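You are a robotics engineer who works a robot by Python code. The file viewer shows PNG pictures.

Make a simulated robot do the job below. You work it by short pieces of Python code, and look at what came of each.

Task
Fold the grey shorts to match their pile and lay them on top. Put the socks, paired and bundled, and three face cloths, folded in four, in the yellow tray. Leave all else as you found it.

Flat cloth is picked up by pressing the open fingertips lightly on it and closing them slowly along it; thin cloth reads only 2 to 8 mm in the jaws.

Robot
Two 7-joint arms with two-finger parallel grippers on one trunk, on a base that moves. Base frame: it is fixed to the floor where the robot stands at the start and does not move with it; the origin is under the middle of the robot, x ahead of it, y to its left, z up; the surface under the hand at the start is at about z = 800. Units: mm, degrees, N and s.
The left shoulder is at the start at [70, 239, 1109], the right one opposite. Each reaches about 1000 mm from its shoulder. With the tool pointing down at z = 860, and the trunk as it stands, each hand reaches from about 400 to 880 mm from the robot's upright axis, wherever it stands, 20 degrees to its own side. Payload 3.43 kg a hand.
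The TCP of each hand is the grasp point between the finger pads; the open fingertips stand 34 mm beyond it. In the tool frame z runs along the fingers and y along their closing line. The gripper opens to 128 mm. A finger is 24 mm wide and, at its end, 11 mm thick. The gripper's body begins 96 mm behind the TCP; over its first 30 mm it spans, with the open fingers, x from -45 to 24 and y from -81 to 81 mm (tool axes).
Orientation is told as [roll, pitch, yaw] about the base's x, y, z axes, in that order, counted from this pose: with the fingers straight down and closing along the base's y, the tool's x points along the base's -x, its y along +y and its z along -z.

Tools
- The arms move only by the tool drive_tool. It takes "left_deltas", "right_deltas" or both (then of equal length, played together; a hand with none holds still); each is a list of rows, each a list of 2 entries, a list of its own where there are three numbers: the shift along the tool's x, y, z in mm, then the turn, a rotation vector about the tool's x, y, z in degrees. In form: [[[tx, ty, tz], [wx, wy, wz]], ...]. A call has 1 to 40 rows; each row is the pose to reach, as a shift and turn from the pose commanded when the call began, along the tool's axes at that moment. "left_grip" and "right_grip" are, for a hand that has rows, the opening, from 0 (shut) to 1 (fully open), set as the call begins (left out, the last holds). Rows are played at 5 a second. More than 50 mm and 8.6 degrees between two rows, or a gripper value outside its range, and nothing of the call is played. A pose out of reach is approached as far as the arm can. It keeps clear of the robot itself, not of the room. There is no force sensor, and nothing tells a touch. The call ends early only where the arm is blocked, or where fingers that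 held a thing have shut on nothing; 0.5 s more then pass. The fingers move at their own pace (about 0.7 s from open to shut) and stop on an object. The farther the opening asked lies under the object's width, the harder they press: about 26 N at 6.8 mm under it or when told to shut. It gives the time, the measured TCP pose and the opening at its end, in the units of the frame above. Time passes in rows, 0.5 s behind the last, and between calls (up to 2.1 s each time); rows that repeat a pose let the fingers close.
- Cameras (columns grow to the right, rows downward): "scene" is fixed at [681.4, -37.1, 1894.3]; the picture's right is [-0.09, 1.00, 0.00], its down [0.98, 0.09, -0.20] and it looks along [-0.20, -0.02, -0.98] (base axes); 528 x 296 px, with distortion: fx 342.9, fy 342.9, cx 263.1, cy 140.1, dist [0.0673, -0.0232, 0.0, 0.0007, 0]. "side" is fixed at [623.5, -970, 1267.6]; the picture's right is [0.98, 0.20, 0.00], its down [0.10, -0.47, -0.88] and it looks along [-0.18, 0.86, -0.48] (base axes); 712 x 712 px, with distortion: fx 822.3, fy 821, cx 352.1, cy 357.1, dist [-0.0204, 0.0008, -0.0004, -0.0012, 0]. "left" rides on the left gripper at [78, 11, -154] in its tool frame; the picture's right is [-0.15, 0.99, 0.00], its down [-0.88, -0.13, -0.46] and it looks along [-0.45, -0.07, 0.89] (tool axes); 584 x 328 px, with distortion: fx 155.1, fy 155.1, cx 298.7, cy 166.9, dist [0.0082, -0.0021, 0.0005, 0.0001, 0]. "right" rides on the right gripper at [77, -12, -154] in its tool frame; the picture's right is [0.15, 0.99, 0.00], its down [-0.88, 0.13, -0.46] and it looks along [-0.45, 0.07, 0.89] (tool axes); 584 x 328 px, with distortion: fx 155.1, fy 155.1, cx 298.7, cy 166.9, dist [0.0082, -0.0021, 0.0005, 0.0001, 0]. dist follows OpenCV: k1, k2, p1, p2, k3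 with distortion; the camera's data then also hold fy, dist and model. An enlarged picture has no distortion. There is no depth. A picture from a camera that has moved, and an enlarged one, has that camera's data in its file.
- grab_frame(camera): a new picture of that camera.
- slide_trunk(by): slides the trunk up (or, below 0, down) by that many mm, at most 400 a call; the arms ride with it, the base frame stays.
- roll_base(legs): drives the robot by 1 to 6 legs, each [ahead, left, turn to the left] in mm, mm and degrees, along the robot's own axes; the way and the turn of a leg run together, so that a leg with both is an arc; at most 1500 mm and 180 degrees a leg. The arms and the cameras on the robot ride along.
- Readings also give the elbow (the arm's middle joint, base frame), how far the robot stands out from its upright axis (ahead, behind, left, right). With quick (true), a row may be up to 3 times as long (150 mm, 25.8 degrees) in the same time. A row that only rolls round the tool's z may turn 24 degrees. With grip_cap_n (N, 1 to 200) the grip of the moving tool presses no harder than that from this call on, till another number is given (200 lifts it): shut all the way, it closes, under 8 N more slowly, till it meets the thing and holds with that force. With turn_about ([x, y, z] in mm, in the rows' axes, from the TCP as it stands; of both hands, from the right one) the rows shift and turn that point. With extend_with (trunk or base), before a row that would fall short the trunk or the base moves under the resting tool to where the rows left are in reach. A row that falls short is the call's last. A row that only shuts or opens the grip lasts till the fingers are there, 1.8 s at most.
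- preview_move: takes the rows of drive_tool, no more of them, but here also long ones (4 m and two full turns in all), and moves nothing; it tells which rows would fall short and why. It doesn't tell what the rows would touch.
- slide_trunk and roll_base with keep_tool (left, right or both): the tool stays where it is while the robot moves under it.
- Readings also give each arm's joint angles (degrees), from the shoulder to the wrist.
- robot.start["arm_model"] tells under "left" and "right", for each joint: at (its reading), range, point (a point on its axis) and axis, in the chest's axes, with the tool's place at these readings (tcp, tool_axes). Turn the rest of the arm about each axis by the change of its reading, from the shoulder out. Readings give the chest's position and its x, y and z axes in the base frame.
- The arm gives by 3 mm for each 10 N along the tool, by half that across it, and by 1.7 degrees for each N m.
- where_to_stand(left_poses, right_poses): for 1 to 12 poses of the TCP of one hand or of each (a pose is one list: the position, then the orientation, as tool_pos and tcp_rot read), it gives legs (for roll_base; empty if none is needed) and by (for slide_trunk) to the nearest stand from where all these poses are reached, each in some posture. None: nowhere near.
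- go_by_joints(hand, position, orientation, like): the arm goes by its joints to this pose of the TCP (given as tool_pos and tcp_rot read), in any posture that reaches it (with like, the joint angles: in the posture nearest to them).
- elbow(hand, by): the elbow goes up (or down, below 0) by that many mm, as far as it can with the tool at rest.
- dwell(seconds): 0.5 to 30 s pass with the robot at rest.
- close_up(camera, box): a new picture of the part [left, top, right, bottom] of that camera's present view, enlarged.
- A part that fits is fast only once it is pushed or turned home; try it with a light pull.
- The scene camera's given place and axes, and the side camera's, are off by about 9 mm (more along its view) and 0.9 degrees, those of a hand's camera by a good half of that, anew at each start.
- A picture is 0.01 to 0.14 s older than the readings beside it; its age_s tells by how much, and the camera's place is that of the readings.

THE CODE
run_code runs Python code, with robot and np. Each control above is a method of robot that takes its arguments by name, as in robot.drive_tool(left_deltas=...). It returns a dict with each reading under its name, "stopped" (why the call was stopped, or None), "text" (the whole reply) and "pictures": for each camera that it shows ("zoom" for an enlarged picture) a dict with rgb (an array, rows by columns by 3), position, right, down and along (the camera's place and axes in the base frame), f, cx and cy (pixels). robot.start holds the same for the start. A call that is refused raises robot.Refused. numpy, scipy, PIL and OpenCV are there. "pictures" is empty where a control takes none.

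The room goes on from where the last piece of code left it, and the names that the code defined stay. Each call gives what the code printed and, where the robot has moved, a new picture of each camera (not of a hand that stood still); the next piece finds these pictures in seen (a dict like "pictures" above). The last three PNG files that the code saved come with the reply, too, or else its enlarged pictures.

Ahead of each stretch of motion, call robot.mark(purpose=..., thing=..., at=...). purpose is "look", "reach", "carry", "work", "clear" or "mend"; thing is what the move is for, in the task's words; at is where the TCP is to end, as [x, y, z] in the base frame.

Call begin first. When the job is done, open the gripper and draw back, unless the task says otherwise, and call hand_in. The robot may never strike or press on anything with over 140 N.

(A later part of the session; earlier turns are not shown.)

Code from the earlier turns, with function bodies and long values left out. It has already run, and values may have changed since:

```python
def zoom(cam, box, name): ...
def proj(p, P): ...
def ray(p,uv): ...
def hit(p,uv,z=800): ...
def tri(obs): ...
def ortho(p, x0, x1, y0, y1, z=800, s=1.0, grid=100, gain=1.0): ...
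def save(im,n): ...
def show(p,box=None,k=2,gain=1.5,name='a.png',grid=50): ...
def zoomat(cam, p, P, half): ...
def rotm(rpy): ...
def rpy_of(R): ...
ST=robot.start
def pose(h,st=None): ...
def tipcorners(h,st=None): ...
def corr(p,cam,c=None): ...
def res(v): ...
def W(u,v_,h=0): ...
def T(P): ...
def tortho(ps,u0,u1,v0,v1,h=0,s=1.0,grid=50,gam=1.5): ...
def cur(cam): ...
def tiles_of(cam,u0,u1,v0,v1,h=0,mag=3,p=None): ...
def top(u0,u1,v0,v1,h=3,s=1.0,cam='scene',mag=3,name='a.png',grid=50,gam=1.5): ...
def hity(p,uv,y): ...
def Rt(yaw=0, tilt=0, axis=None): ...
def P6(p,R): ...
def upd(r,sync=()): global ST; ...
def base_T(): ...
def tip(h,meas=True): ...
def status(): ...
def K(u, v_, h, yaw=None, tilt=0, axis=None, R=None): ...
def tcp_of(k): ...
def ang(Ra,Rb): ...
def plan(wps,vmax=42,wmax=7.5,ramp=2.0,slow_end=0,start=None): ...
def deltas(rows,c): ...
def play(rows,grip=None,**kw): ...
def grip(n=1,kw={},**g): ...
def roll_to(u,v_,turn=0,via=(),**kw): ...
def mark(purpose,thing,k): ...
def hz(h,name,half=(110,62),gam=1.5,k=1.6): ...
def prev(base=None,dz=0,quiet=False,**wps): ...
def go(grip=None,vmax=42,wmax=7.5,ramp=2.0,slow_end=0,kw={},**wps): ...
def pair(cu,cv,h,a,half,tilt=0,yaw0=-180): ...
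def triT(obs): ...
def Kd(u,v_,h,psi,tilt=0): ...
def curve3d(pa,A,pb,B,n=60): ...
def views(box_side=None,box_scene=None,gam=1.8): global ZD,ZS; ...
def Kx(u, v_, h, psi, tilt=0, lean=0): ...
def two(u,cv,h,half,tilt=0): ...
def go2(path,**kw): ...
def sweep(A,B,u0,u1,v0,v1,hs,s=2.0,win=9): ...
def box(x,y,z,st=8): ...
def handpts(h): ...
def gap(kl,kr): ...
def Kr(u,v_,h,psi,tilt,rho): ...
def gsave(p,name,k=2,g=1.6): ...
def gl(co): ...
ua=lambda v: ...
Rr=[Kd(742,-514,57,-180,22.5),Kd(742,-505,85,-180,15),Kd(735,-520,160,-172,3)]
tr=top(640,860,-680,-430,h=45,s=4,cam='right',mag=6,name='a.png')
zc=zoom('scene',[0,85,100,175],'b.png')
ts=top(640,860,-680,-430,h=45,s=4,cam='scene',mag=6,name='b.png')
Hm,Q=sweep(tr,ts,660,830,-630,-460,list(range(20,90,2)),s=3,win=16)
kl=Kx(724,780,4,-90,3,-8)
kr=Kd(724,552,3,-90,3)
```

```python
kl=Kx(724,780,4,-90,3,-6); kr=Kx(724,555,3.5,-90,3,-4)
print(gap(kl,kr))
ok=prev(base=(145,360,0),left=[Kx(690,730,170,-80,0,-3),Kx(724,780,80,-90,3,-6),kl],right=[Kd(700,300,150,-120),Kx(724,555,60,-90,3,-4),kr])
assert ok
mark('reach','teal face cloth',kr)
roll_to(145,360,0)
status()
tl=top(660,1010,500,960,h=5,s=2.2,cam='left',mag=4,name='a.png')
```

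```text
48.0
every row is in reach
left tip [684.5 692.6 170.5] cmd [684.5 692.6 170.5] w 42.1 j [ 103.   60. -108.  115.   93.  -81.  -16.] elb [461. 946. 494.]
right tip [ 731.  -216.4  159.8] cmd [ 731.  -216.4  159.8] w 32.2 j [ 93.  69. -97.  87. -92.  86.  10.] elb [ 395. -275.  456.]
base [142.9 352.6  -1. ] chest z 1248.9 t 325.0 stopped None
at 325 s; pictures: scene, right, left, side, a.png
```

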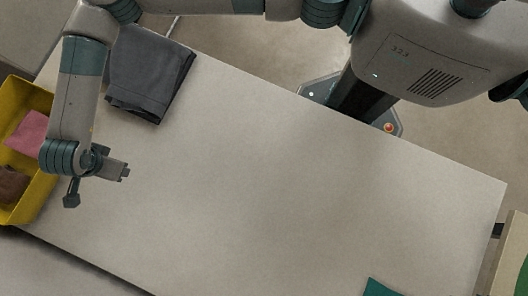

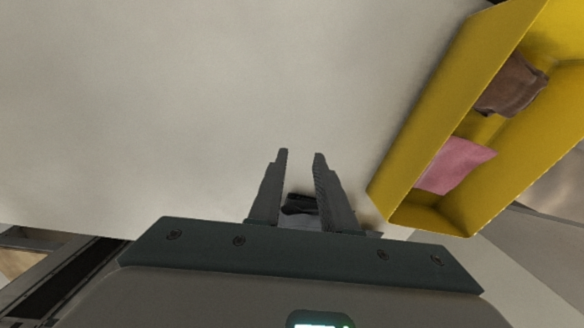

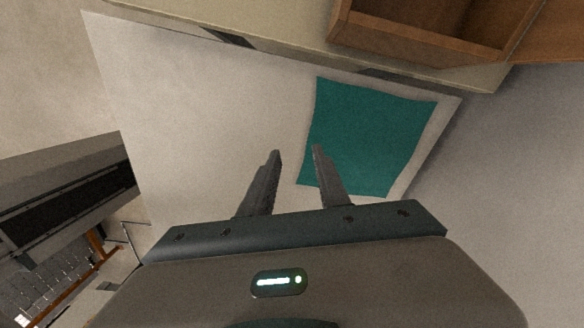

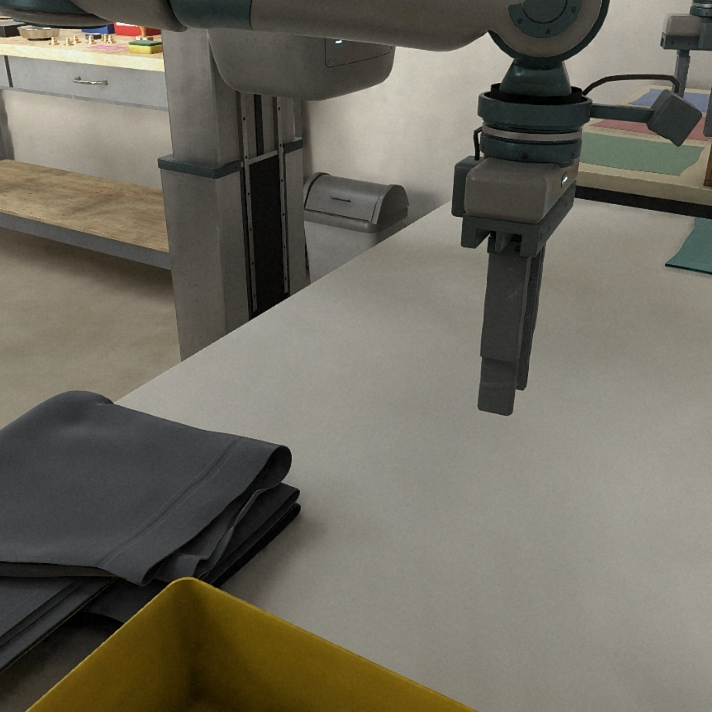

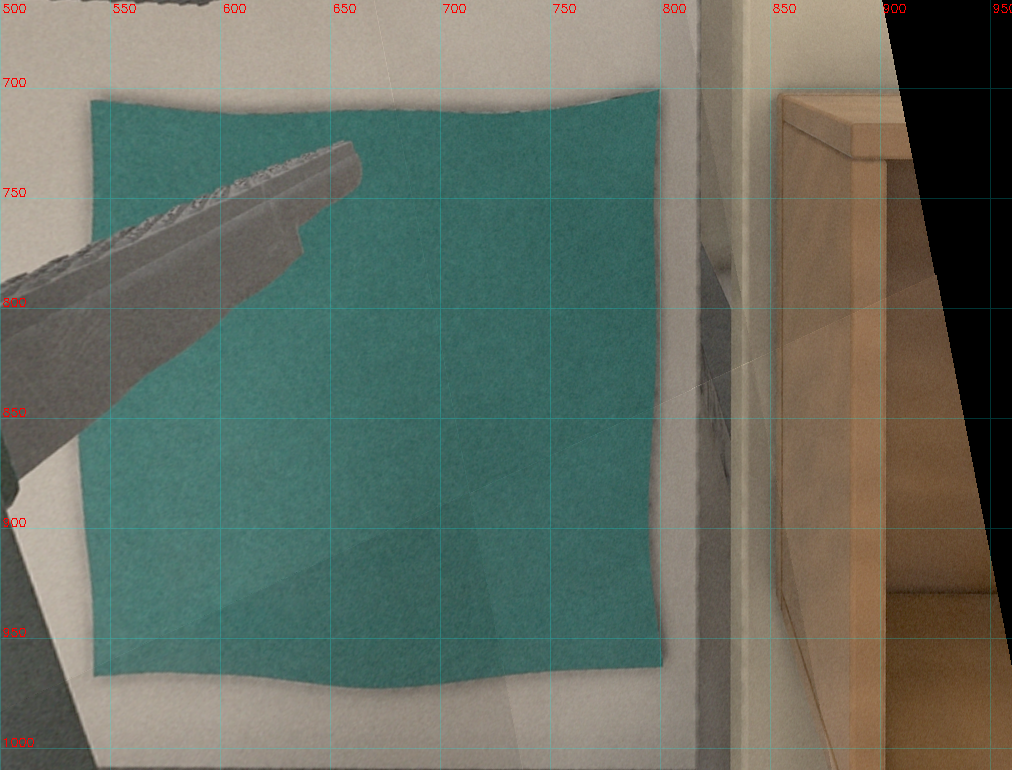

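```python
L=[Kx(690,705,165,-73,0,-1),Kx(700,735,140,-80,1,-3),Kx(714,772,85,-87,2,-5),Kx(719,782,35,-89,3,-6),Kx(719,782.5,3.6,-89,3,-6)]
Rr=[Kd(725,20,160,-148),Kd(720,290,140,-118),Kx(721,510,85,-96,2,-3),Kx(722.5,557,35,-92,3,-4),Kx(722.5,558,3.3,-92,3,-4)]
print([gap(a,b) for a,b in zip(L,Rr)])
go(left=L,right=Rr,grip={'left':42,'right':42},vmax=46,slow_end=2)
status()
hz('left','a.png'); hz('right','b.png')
```

```text
[np.float64(525.0), np.float64(262.0), np.float64(79.0), np.float64(46.0), np.float64(45.0)]
left tip [719.3 783.2   4.9] cmd [719.  782.5   3.6] w 42.1 j [  88.   59. -115.  102.   75.  -66.  -40.] elb [467. 943. 429.]
right tip [723.  558.6   4.3] cmd [722.5 558.    3.3] w 42.4 j [  77.  -10. -101.   68. -102.   73.   -7.] elb [619. 221. 354.]
base [142.8 352.6  -1. ] chest z 1251.1 t 329.8 stopped None
at 330 s; pictures: scene, right, left, side, a.png, b.png
```

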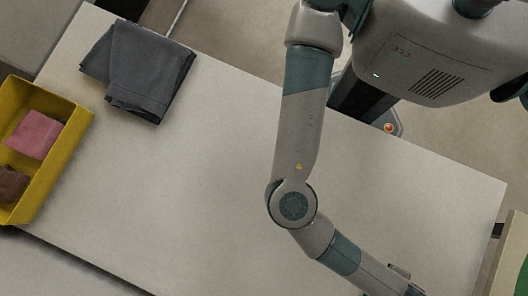

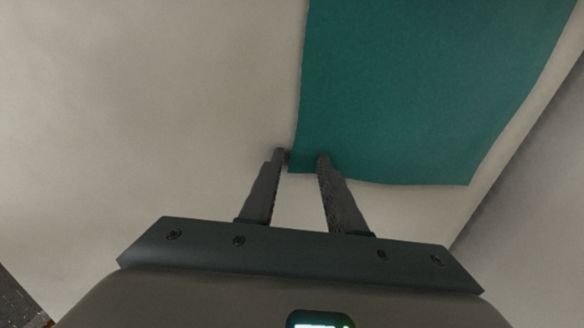

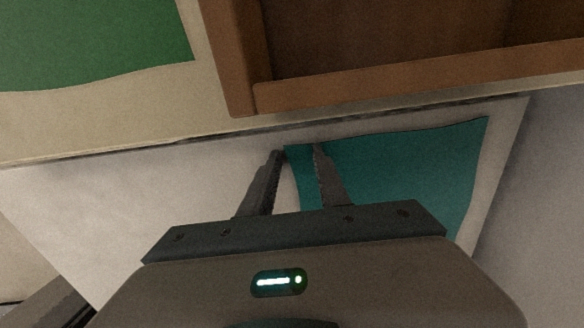

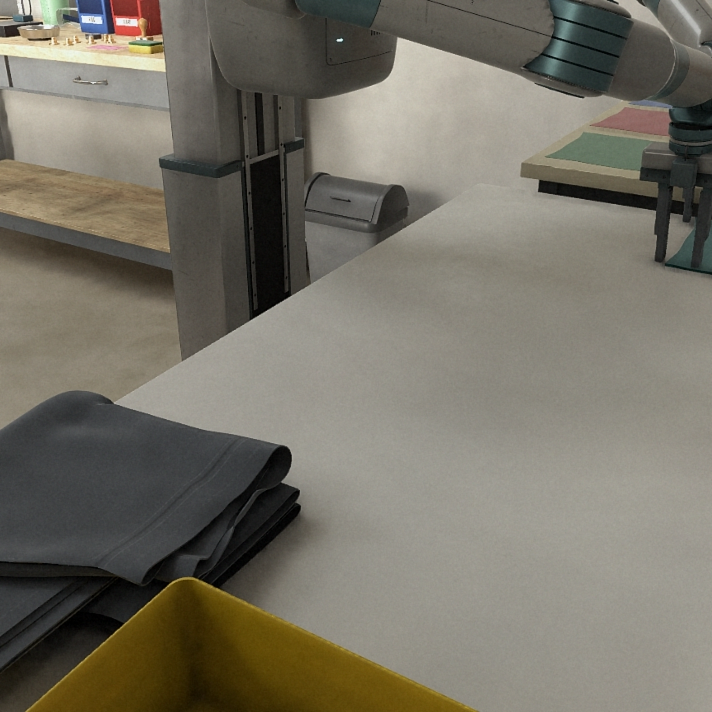

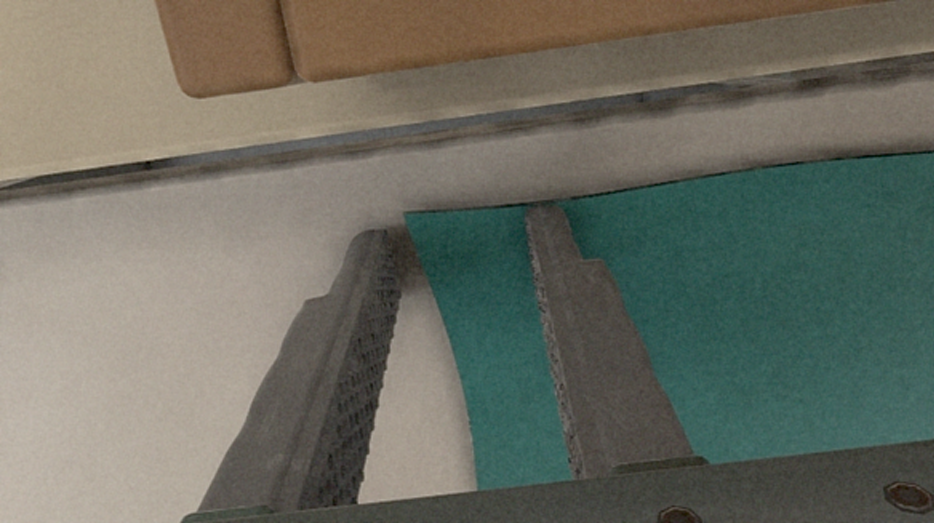

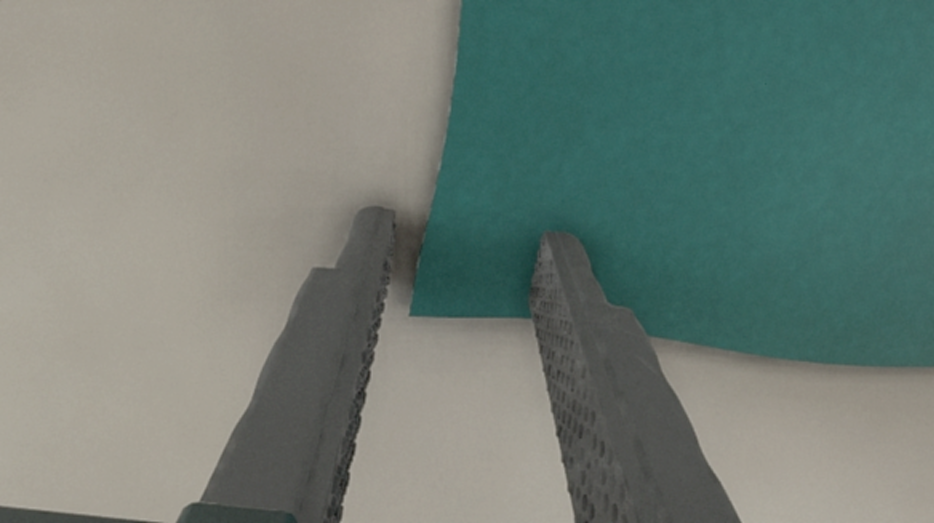

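```python
grip(5,left=0,right=0,kw={'grip_cap_n':22})
status()
hz('left','a.png'); hz('right','b.png')
```

```text
left tip [720.5 782.3   6.2] cmd [719.  782.5   3.6] w 4.6 j [  88.   59. -115.  102.   75.  -66.  -40.] elb [467. 943. 429.]
right tip [723.3 558.8   4.9] cmd [722.5 558.    3.3] w 4.8 j [  77.  -10. -101.   68. -102.   73.   -7.] elb [619. 221. 354.]
base [142.8 352.6  -1. ] chest z 1250.9 t 332.2 stopped None
at 332 s; pictures: scene, right, left, side, a.png, b.png
```

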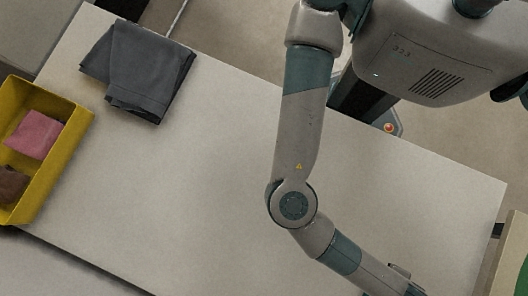

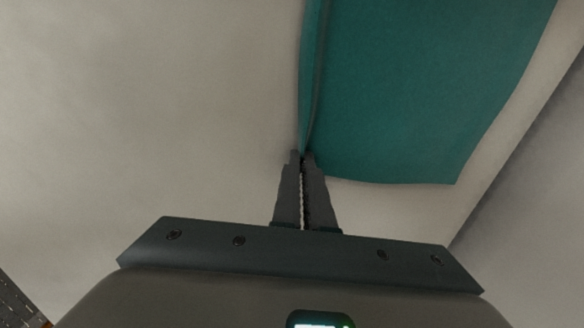

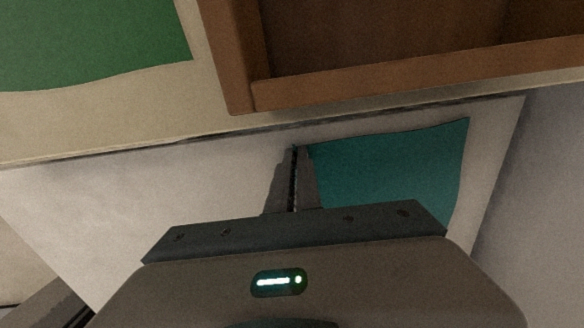

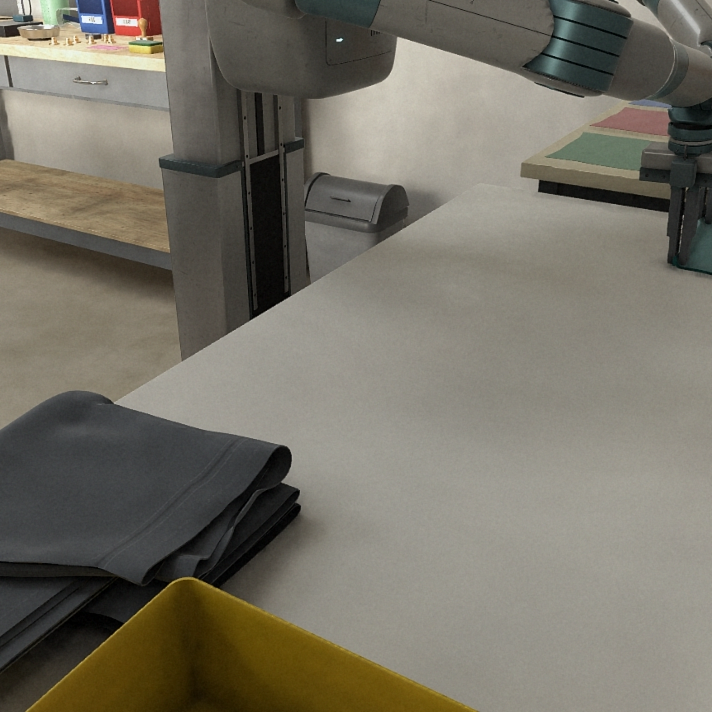

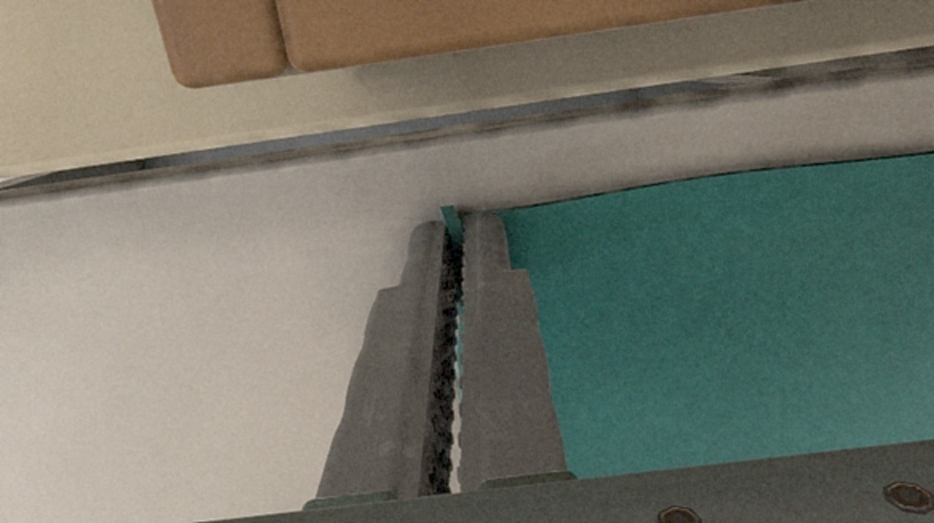

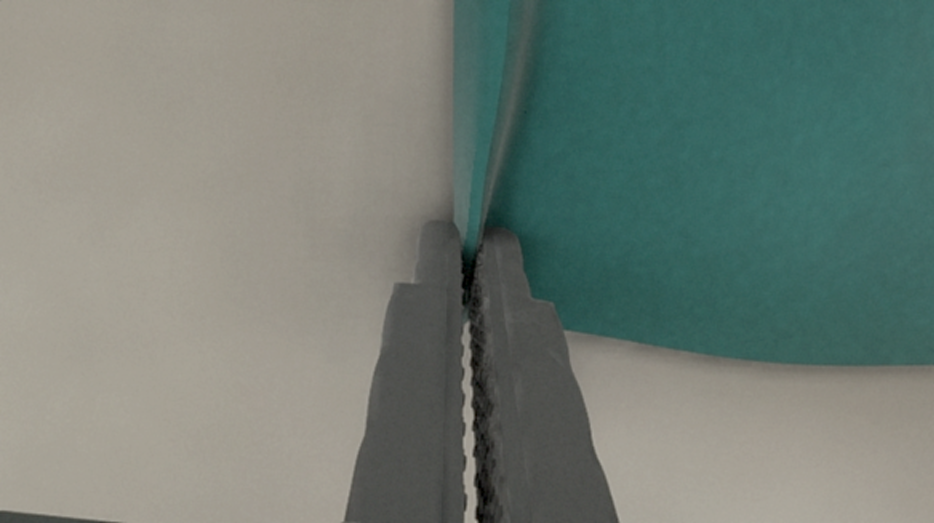

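```python
P=[(Kx(720,775,70,-89,2,-5),Kx(722,553,70,-91,2,-3)),(Kx(700,720,225,-90,0,-2),Kx(700,499,225,-90,0,-1)),two(650,480,288,110.5),two(622,370,290,110.5)]
print([gap(*x) for x in P])
mark('carry','teal face cloth',Kd(620,-48,290,-90))
go2(P,vmax=38,slow_end=1)
status()
assert ST['left']['w']>3 if isinstance(ST.get('left'),dict) and 'w' in ST['left'] else True
```

```text
[np.float64(44.0), np.float64(51.0), np.float64(57.0), np.float64(57.0)]
left tip [622.3 481.2 289.4] cmd [622.  480.5 290. ] w 4.6 j [ 113.   36. -100.  123.  108.  -83.   -4.] elb [560. 813. 591.]
right tip [622.9 258.7 289.2] cmd [622.  259.5 290. ] w 4.6 j [100.  30. -84. 121. -77.  95.   1.] elb [592. -77. 523.]
base [142.8 352.6  -1. ] chest z 1248.3 t 336.6 stopped None
at 337 s; pictures: scene, right, left, side
```

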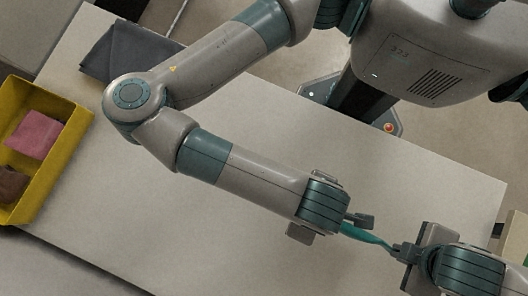

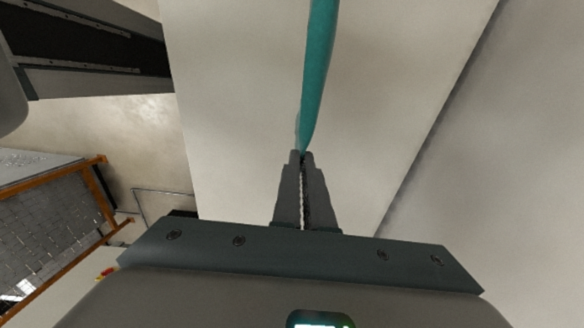

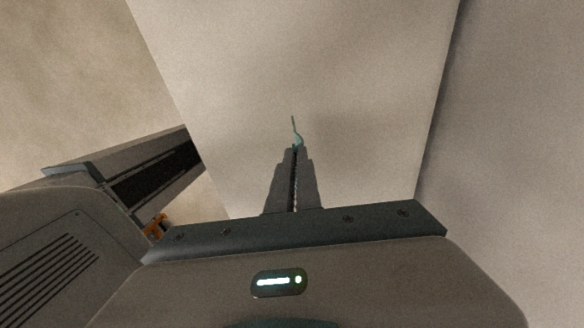

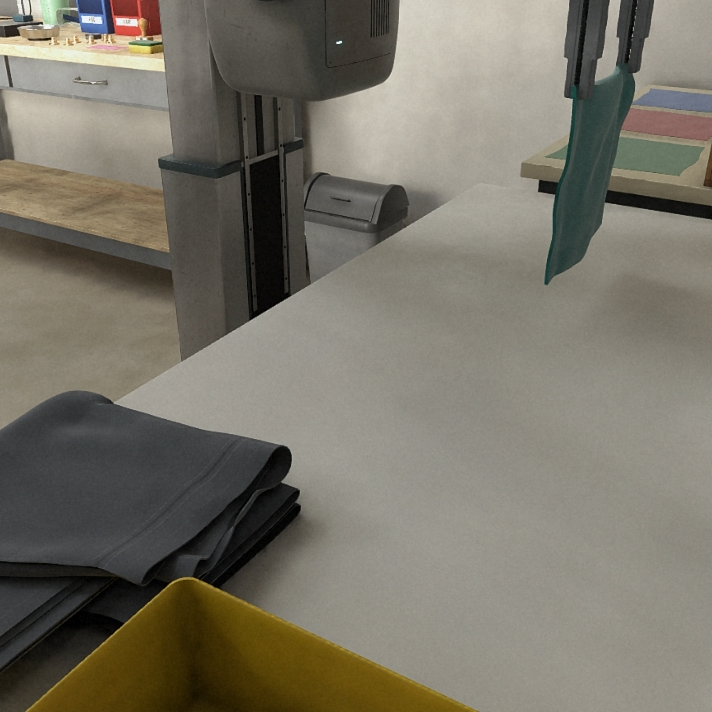

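```python
roll_to(143,40,0)
status()
zs=zoom('side',[330,40,640,400],'a.png'); show(zs,k=1.3,gain=1.6,name='a.png')
zl=zoom('left',[240,90,350,170],'b.png'); show(zl,k=2,gain=1.5,name='b.png')
```

```text
left tip [621.7 175.4 289.3] cmd [621.7 175.4 289.3] w 4.6 j [ 113.   36. -100.  124.  108.  -83.   -4.] elb [556. 504. 591.]
right tip [624.9 -46.9 290. ] cmd [624.9 -46.9 290. ] w 4.6 j [100.  30. -84. 121. -77.  95.   1.] elb [ 599. -384.  524.]
base [1.479e+02 3.900e+01 1.000e-01] chest z 1248.3 t 340.1 stopped None
at 341 s; pictures: scene, right, left, side, a.png, b.png
```

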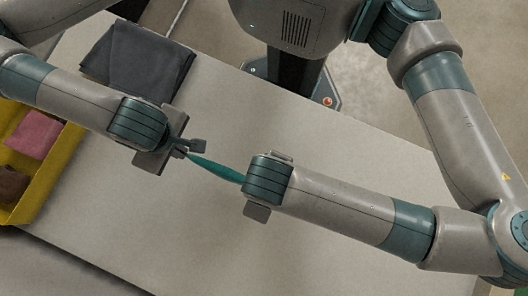

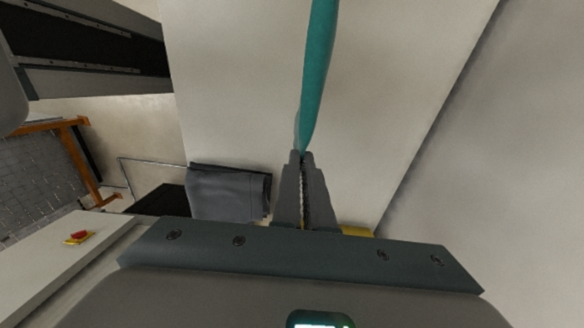

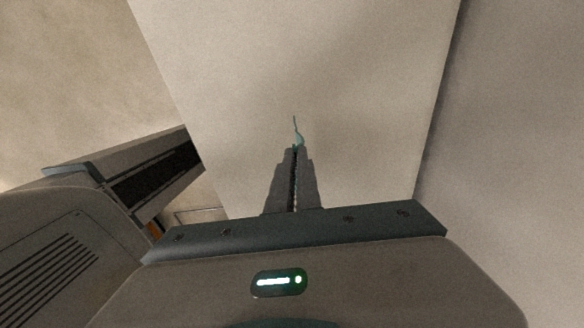

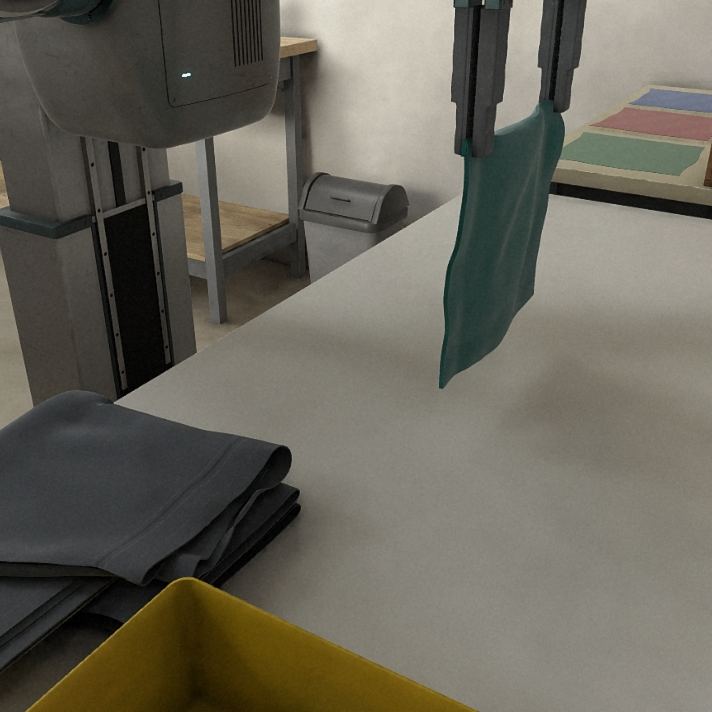

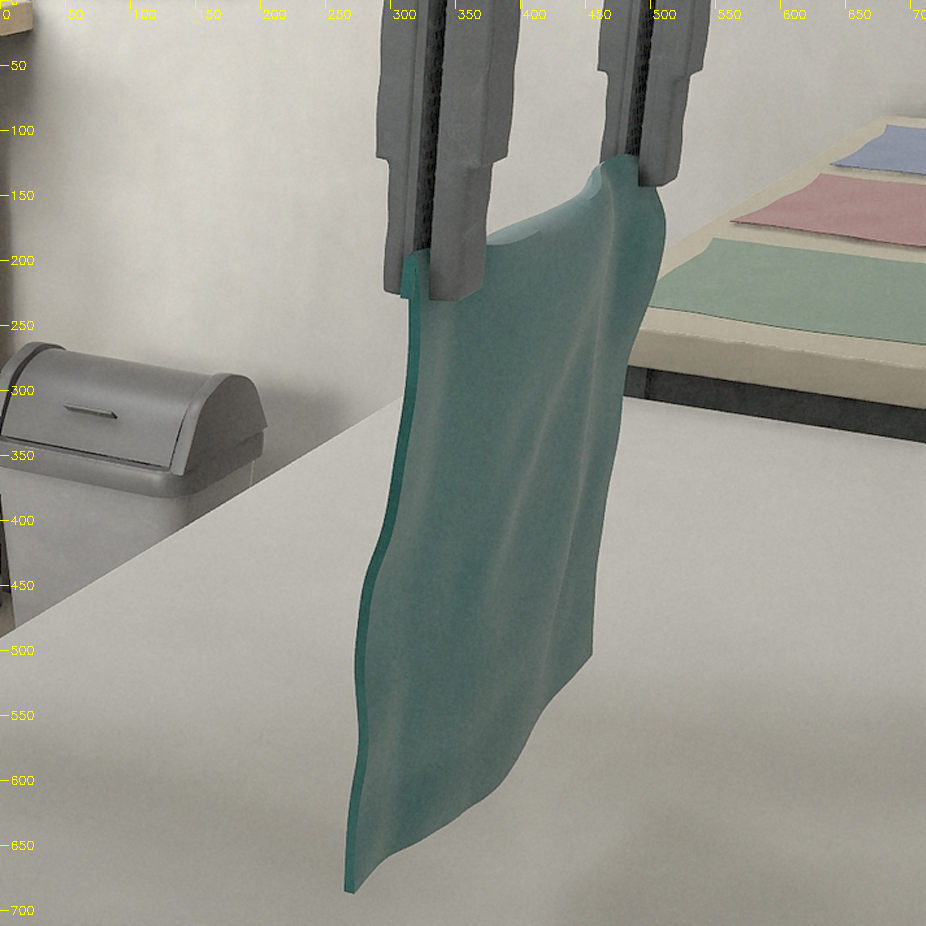

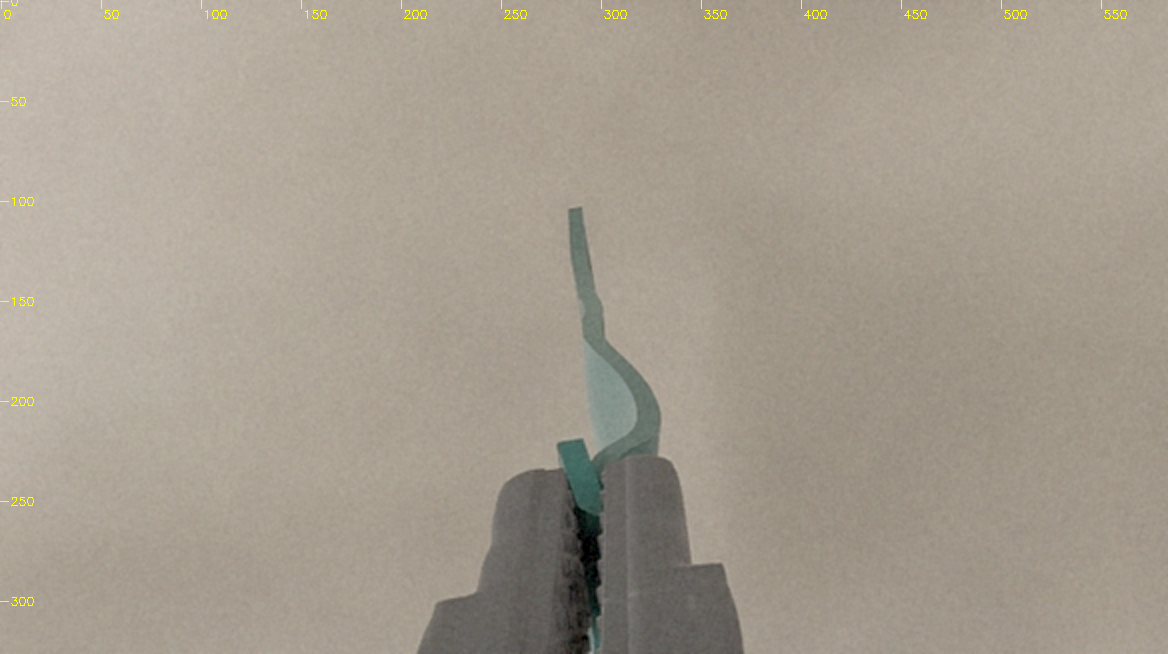

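```python
P=[two(626,64,250,111),two(694,64,177,111),two(768,64,104,111)]
mark('work','teal face cloth',P[-1][1])
go2(P,vmax=28,slow_end=1)
status()
ts=top(560,830,-110,260,h=4,s=3,cam='scene',mag=5,name='a.png')
zs=zoom('side',[410,250,712,500],'b.png'); show(zs,k=1.3,gain=1.6,name='b.png')
tl=top(560,830,-110,260,h=4,s=3,cam='left',mag=5,name='c.png')
```

```text
left tip [768.  173.2 104.5] cmd [768. 175. 104.] w 4.6 j [  95.   28. -108.   97.   92.  -74.  -22.] elb [607. 459. 472.]
right tip [768.5 -49.5 103.8] cmd [768. -47. 104.] w 4.6 j [ 85.  26. -94.  95. -95.  84. -20.] elb [ 618. -353.  413.]
base [148.   38.8   0. ] chest z 1247.1 t 343.8 stopped None
at 344 s; pictures: scene, right, left, side, a.png, b.png, c.png
```

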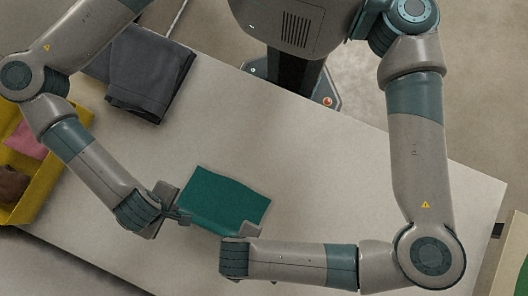

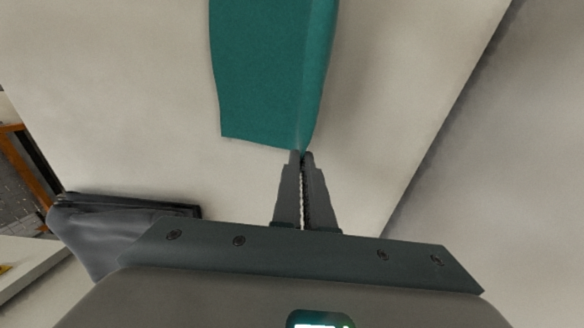

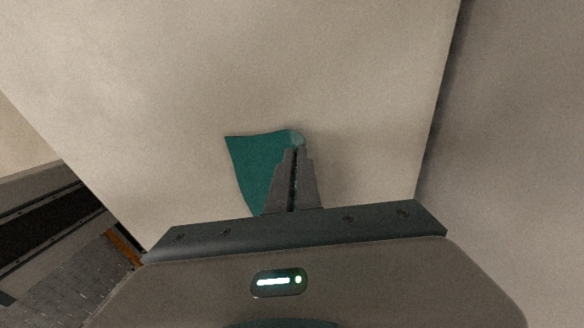

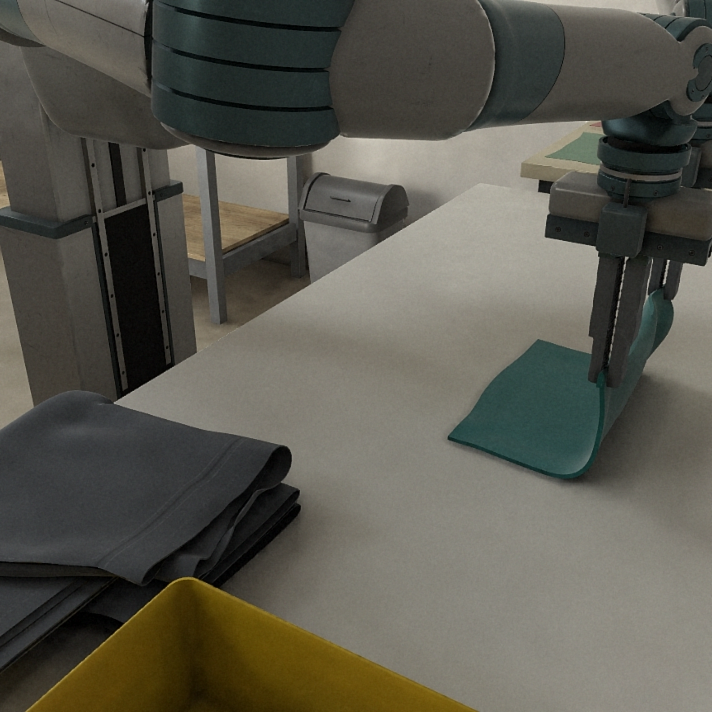

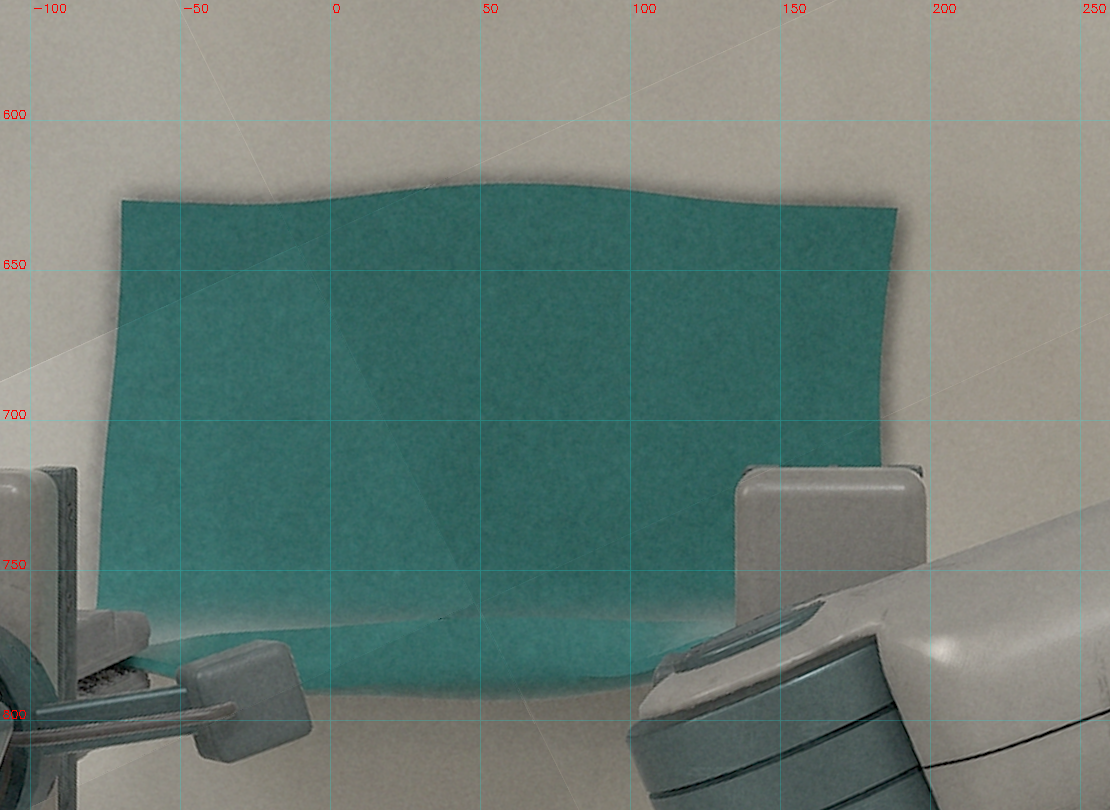

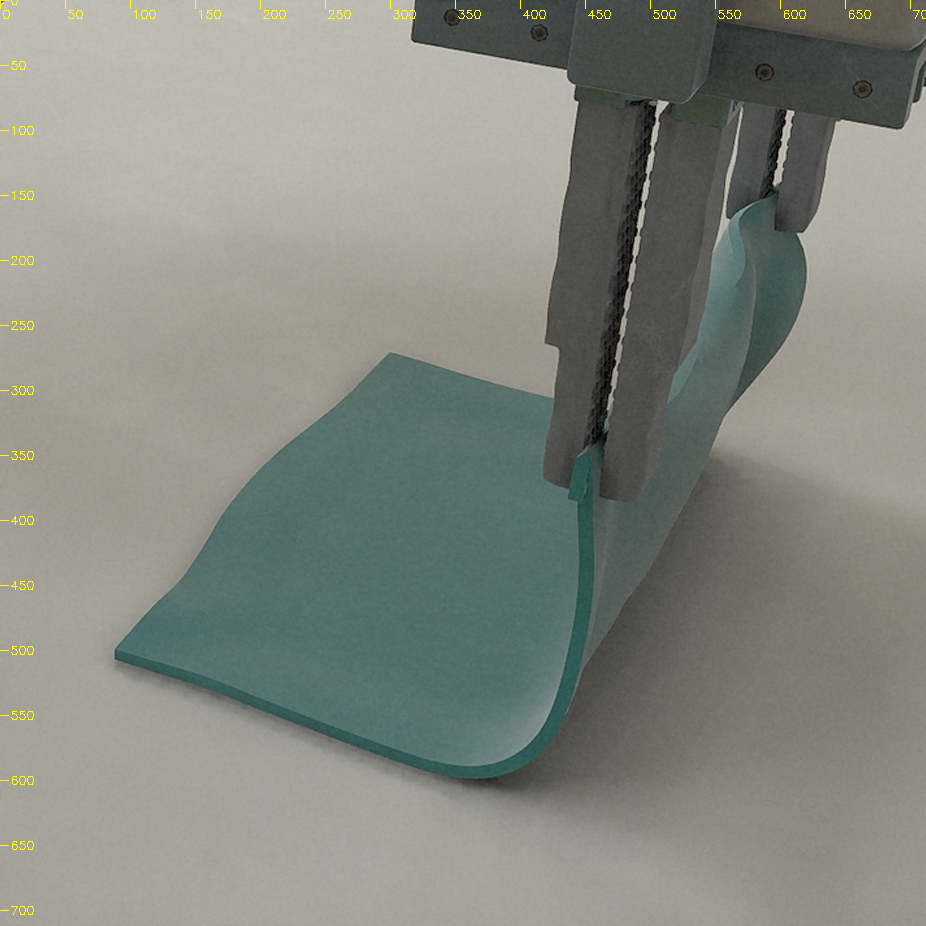

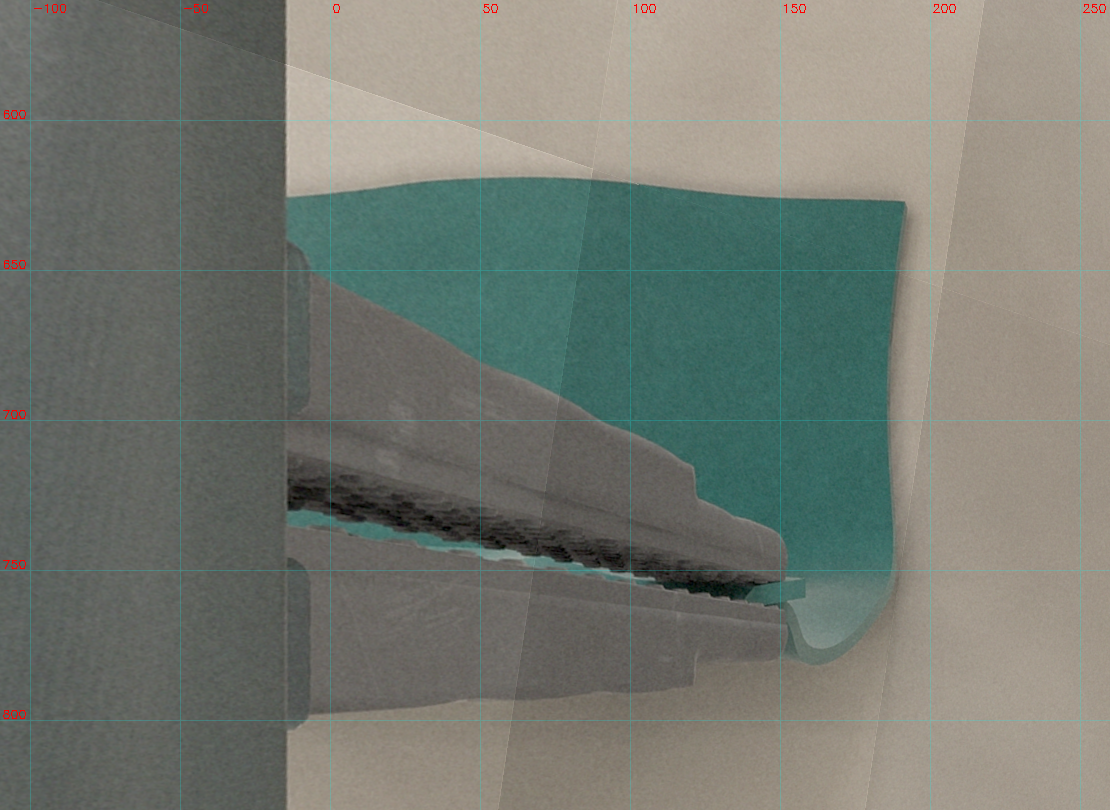

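```python
def tw(u,h,t,du=1.0): return Kd(u+du,173,h,-90,t),Kd(u-du,-51,h,-90,t)
P=[tw(730,100,15),tw(680,64,34),tw(655.5,22,44)]
go2(P,vmax=24,slow_end=1)
status()
ts=top(560,830,-110,260,h=8,s=3,cam='scene',mag=5,name='a.png')
zs=zoom('side',[410,250,712,500],'b.png'); show(zs,k=1.3,gain=1.6,name='b.png')
hz('left','c.png')
```

```text
left tip [657.5 171.7  21.7] cmd [656.5 173.   22. ] w 4.6 j [  77.   28. -126.  136.   12.  -95.   33.] elb [594. 458. 344.]
right tip [654.2 -53.   21.5] cmd [654.5 -51.   22. ] w 4.6 j [  78.   21. -127.  134. -164.   98.   38.] elb [ 615. -327.  347.]
base [148.   38.8   0. ] chest z 1248.5 t 347.2 stopped None
at 347 s; pictures: scene, right, left, side, a.png, b.png, c.png
```

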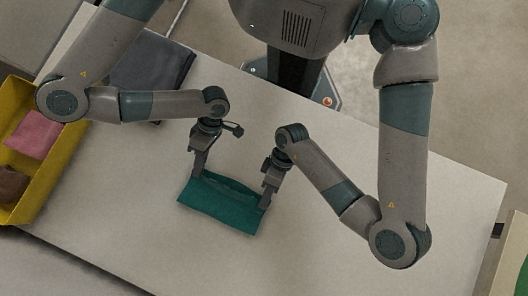

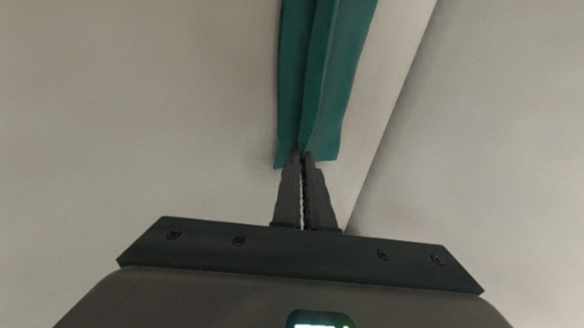

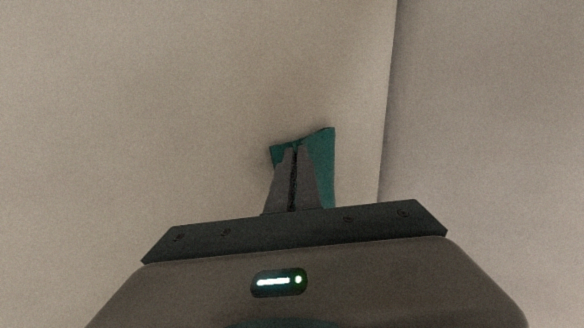

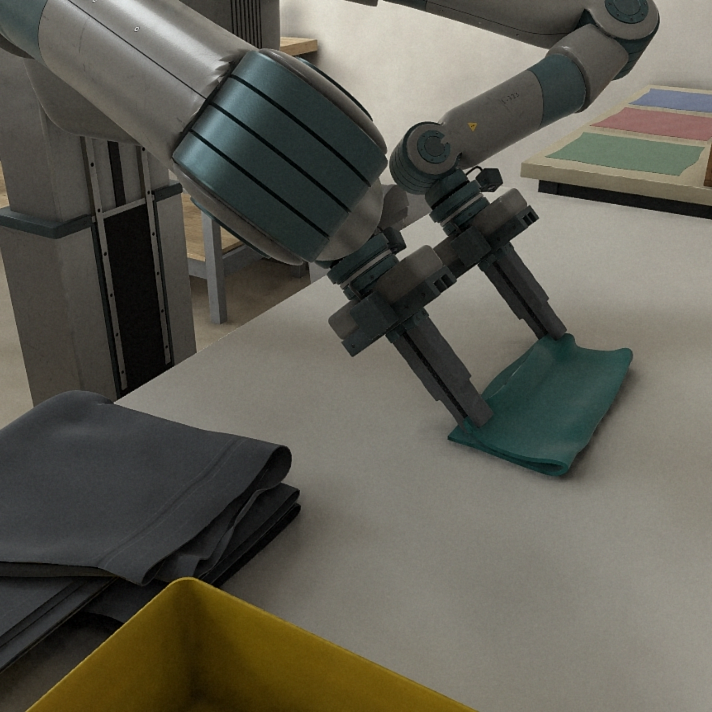

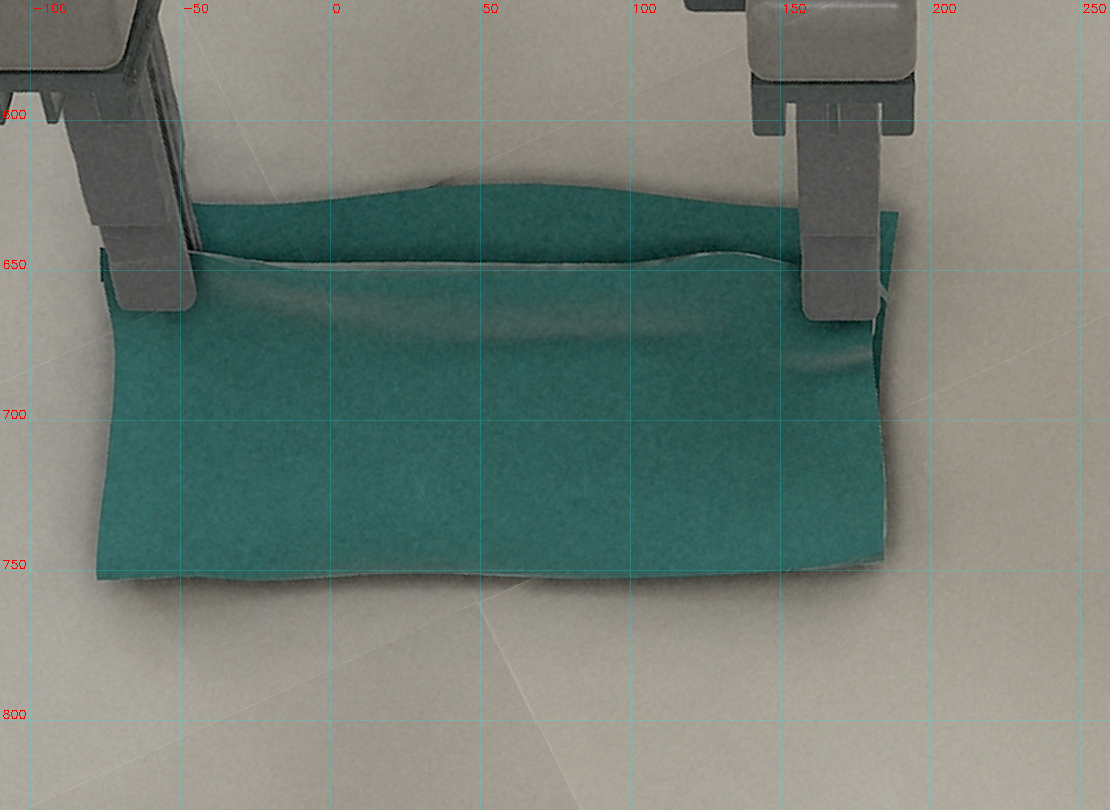

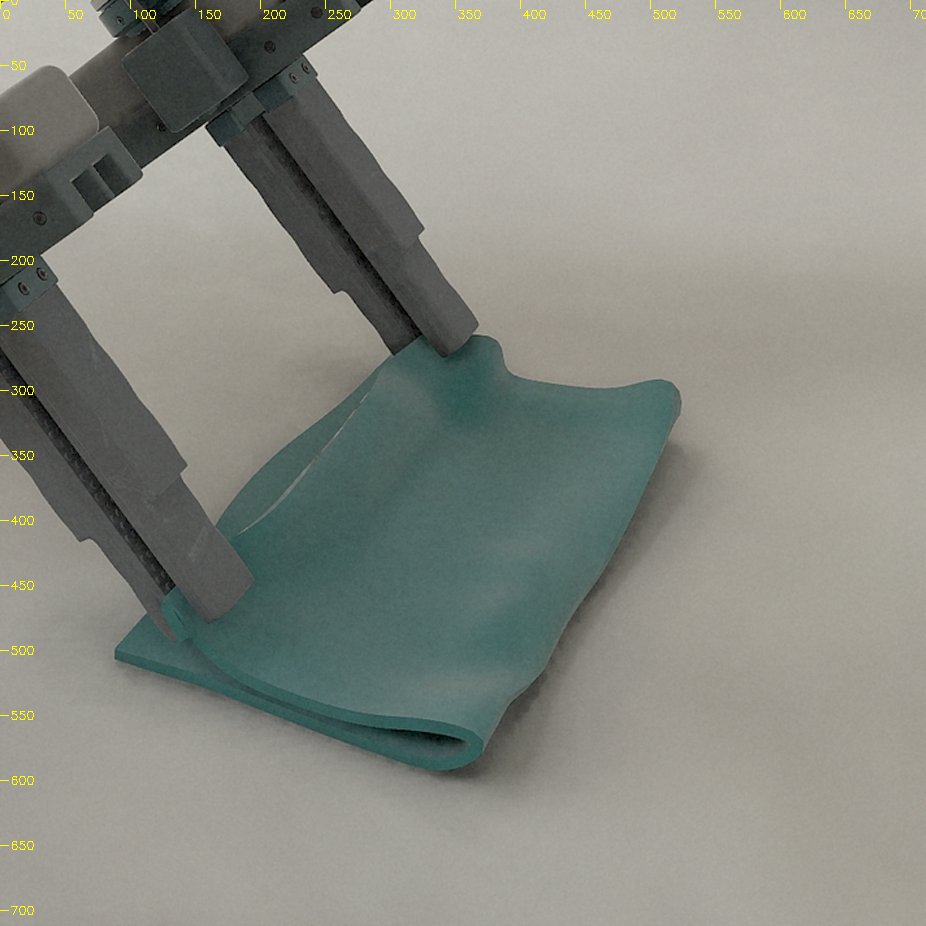

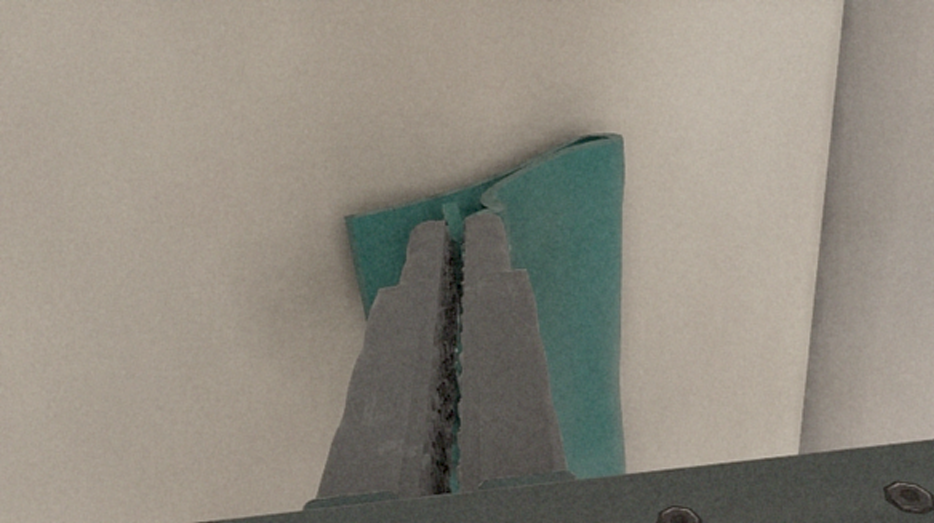

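```python
P=[tw(649,24,43),tw(615,28,32),tw(617,68,13)]
L=[x[0] for x in P]+[Kd(655,170,85,-50,0),Kd(690,167,70,0,-7)]
Rr=[x[1] for x in P[:2]]+[Kd(615,-58,72,-94,13),Kd(608,-140,135,-112,4),Kd(600,-235,175,-130,0)]
print([gap(a,b) for a,b in zip(L,Rr)])
mark('clear','teal face cloth',L[-1])
go(left=L,right=Rr,grip={'left':22,'right':22},vmax=24,ramp=3.0,slow_end=1)
status()
ts=top(560,830,-110,260,h=8,s=3,cam='scene',mag=5,name='a.png')
zs=zoom('side',[410,250,712,500],'b.png'); show(zs,k=1.3,gain=1.6,name='b.png')
tl=top(560,830,-110,260,h=8,s=3,cam='left',mag=5,name='c.png')
```

```text
[np.float64(59.0), np.float64(59.0), np.float64(60.0), np.float64(111.0), np.float64(253.0)]
left tip [690.4 165.2  69.8] cmd [690. 167.  70.] w 21.6 j [  86.   36. -102.  112.   83.  -71.   76.] elb [580. 508. 419.]
right tip [ 600.1 -237.1  174.6] cmd [ 600. -235.  175.] w 21.6 j [ 103.   58. -106.  132.  -89.   81.   23.] elb [ 467. -546.  497.]
base [148.   38.8   0. ] chest z 1248.4 t 352.6 stopped None
at 353 s; pictures: scene, right, left, side, a.png, b.png, c.png
```

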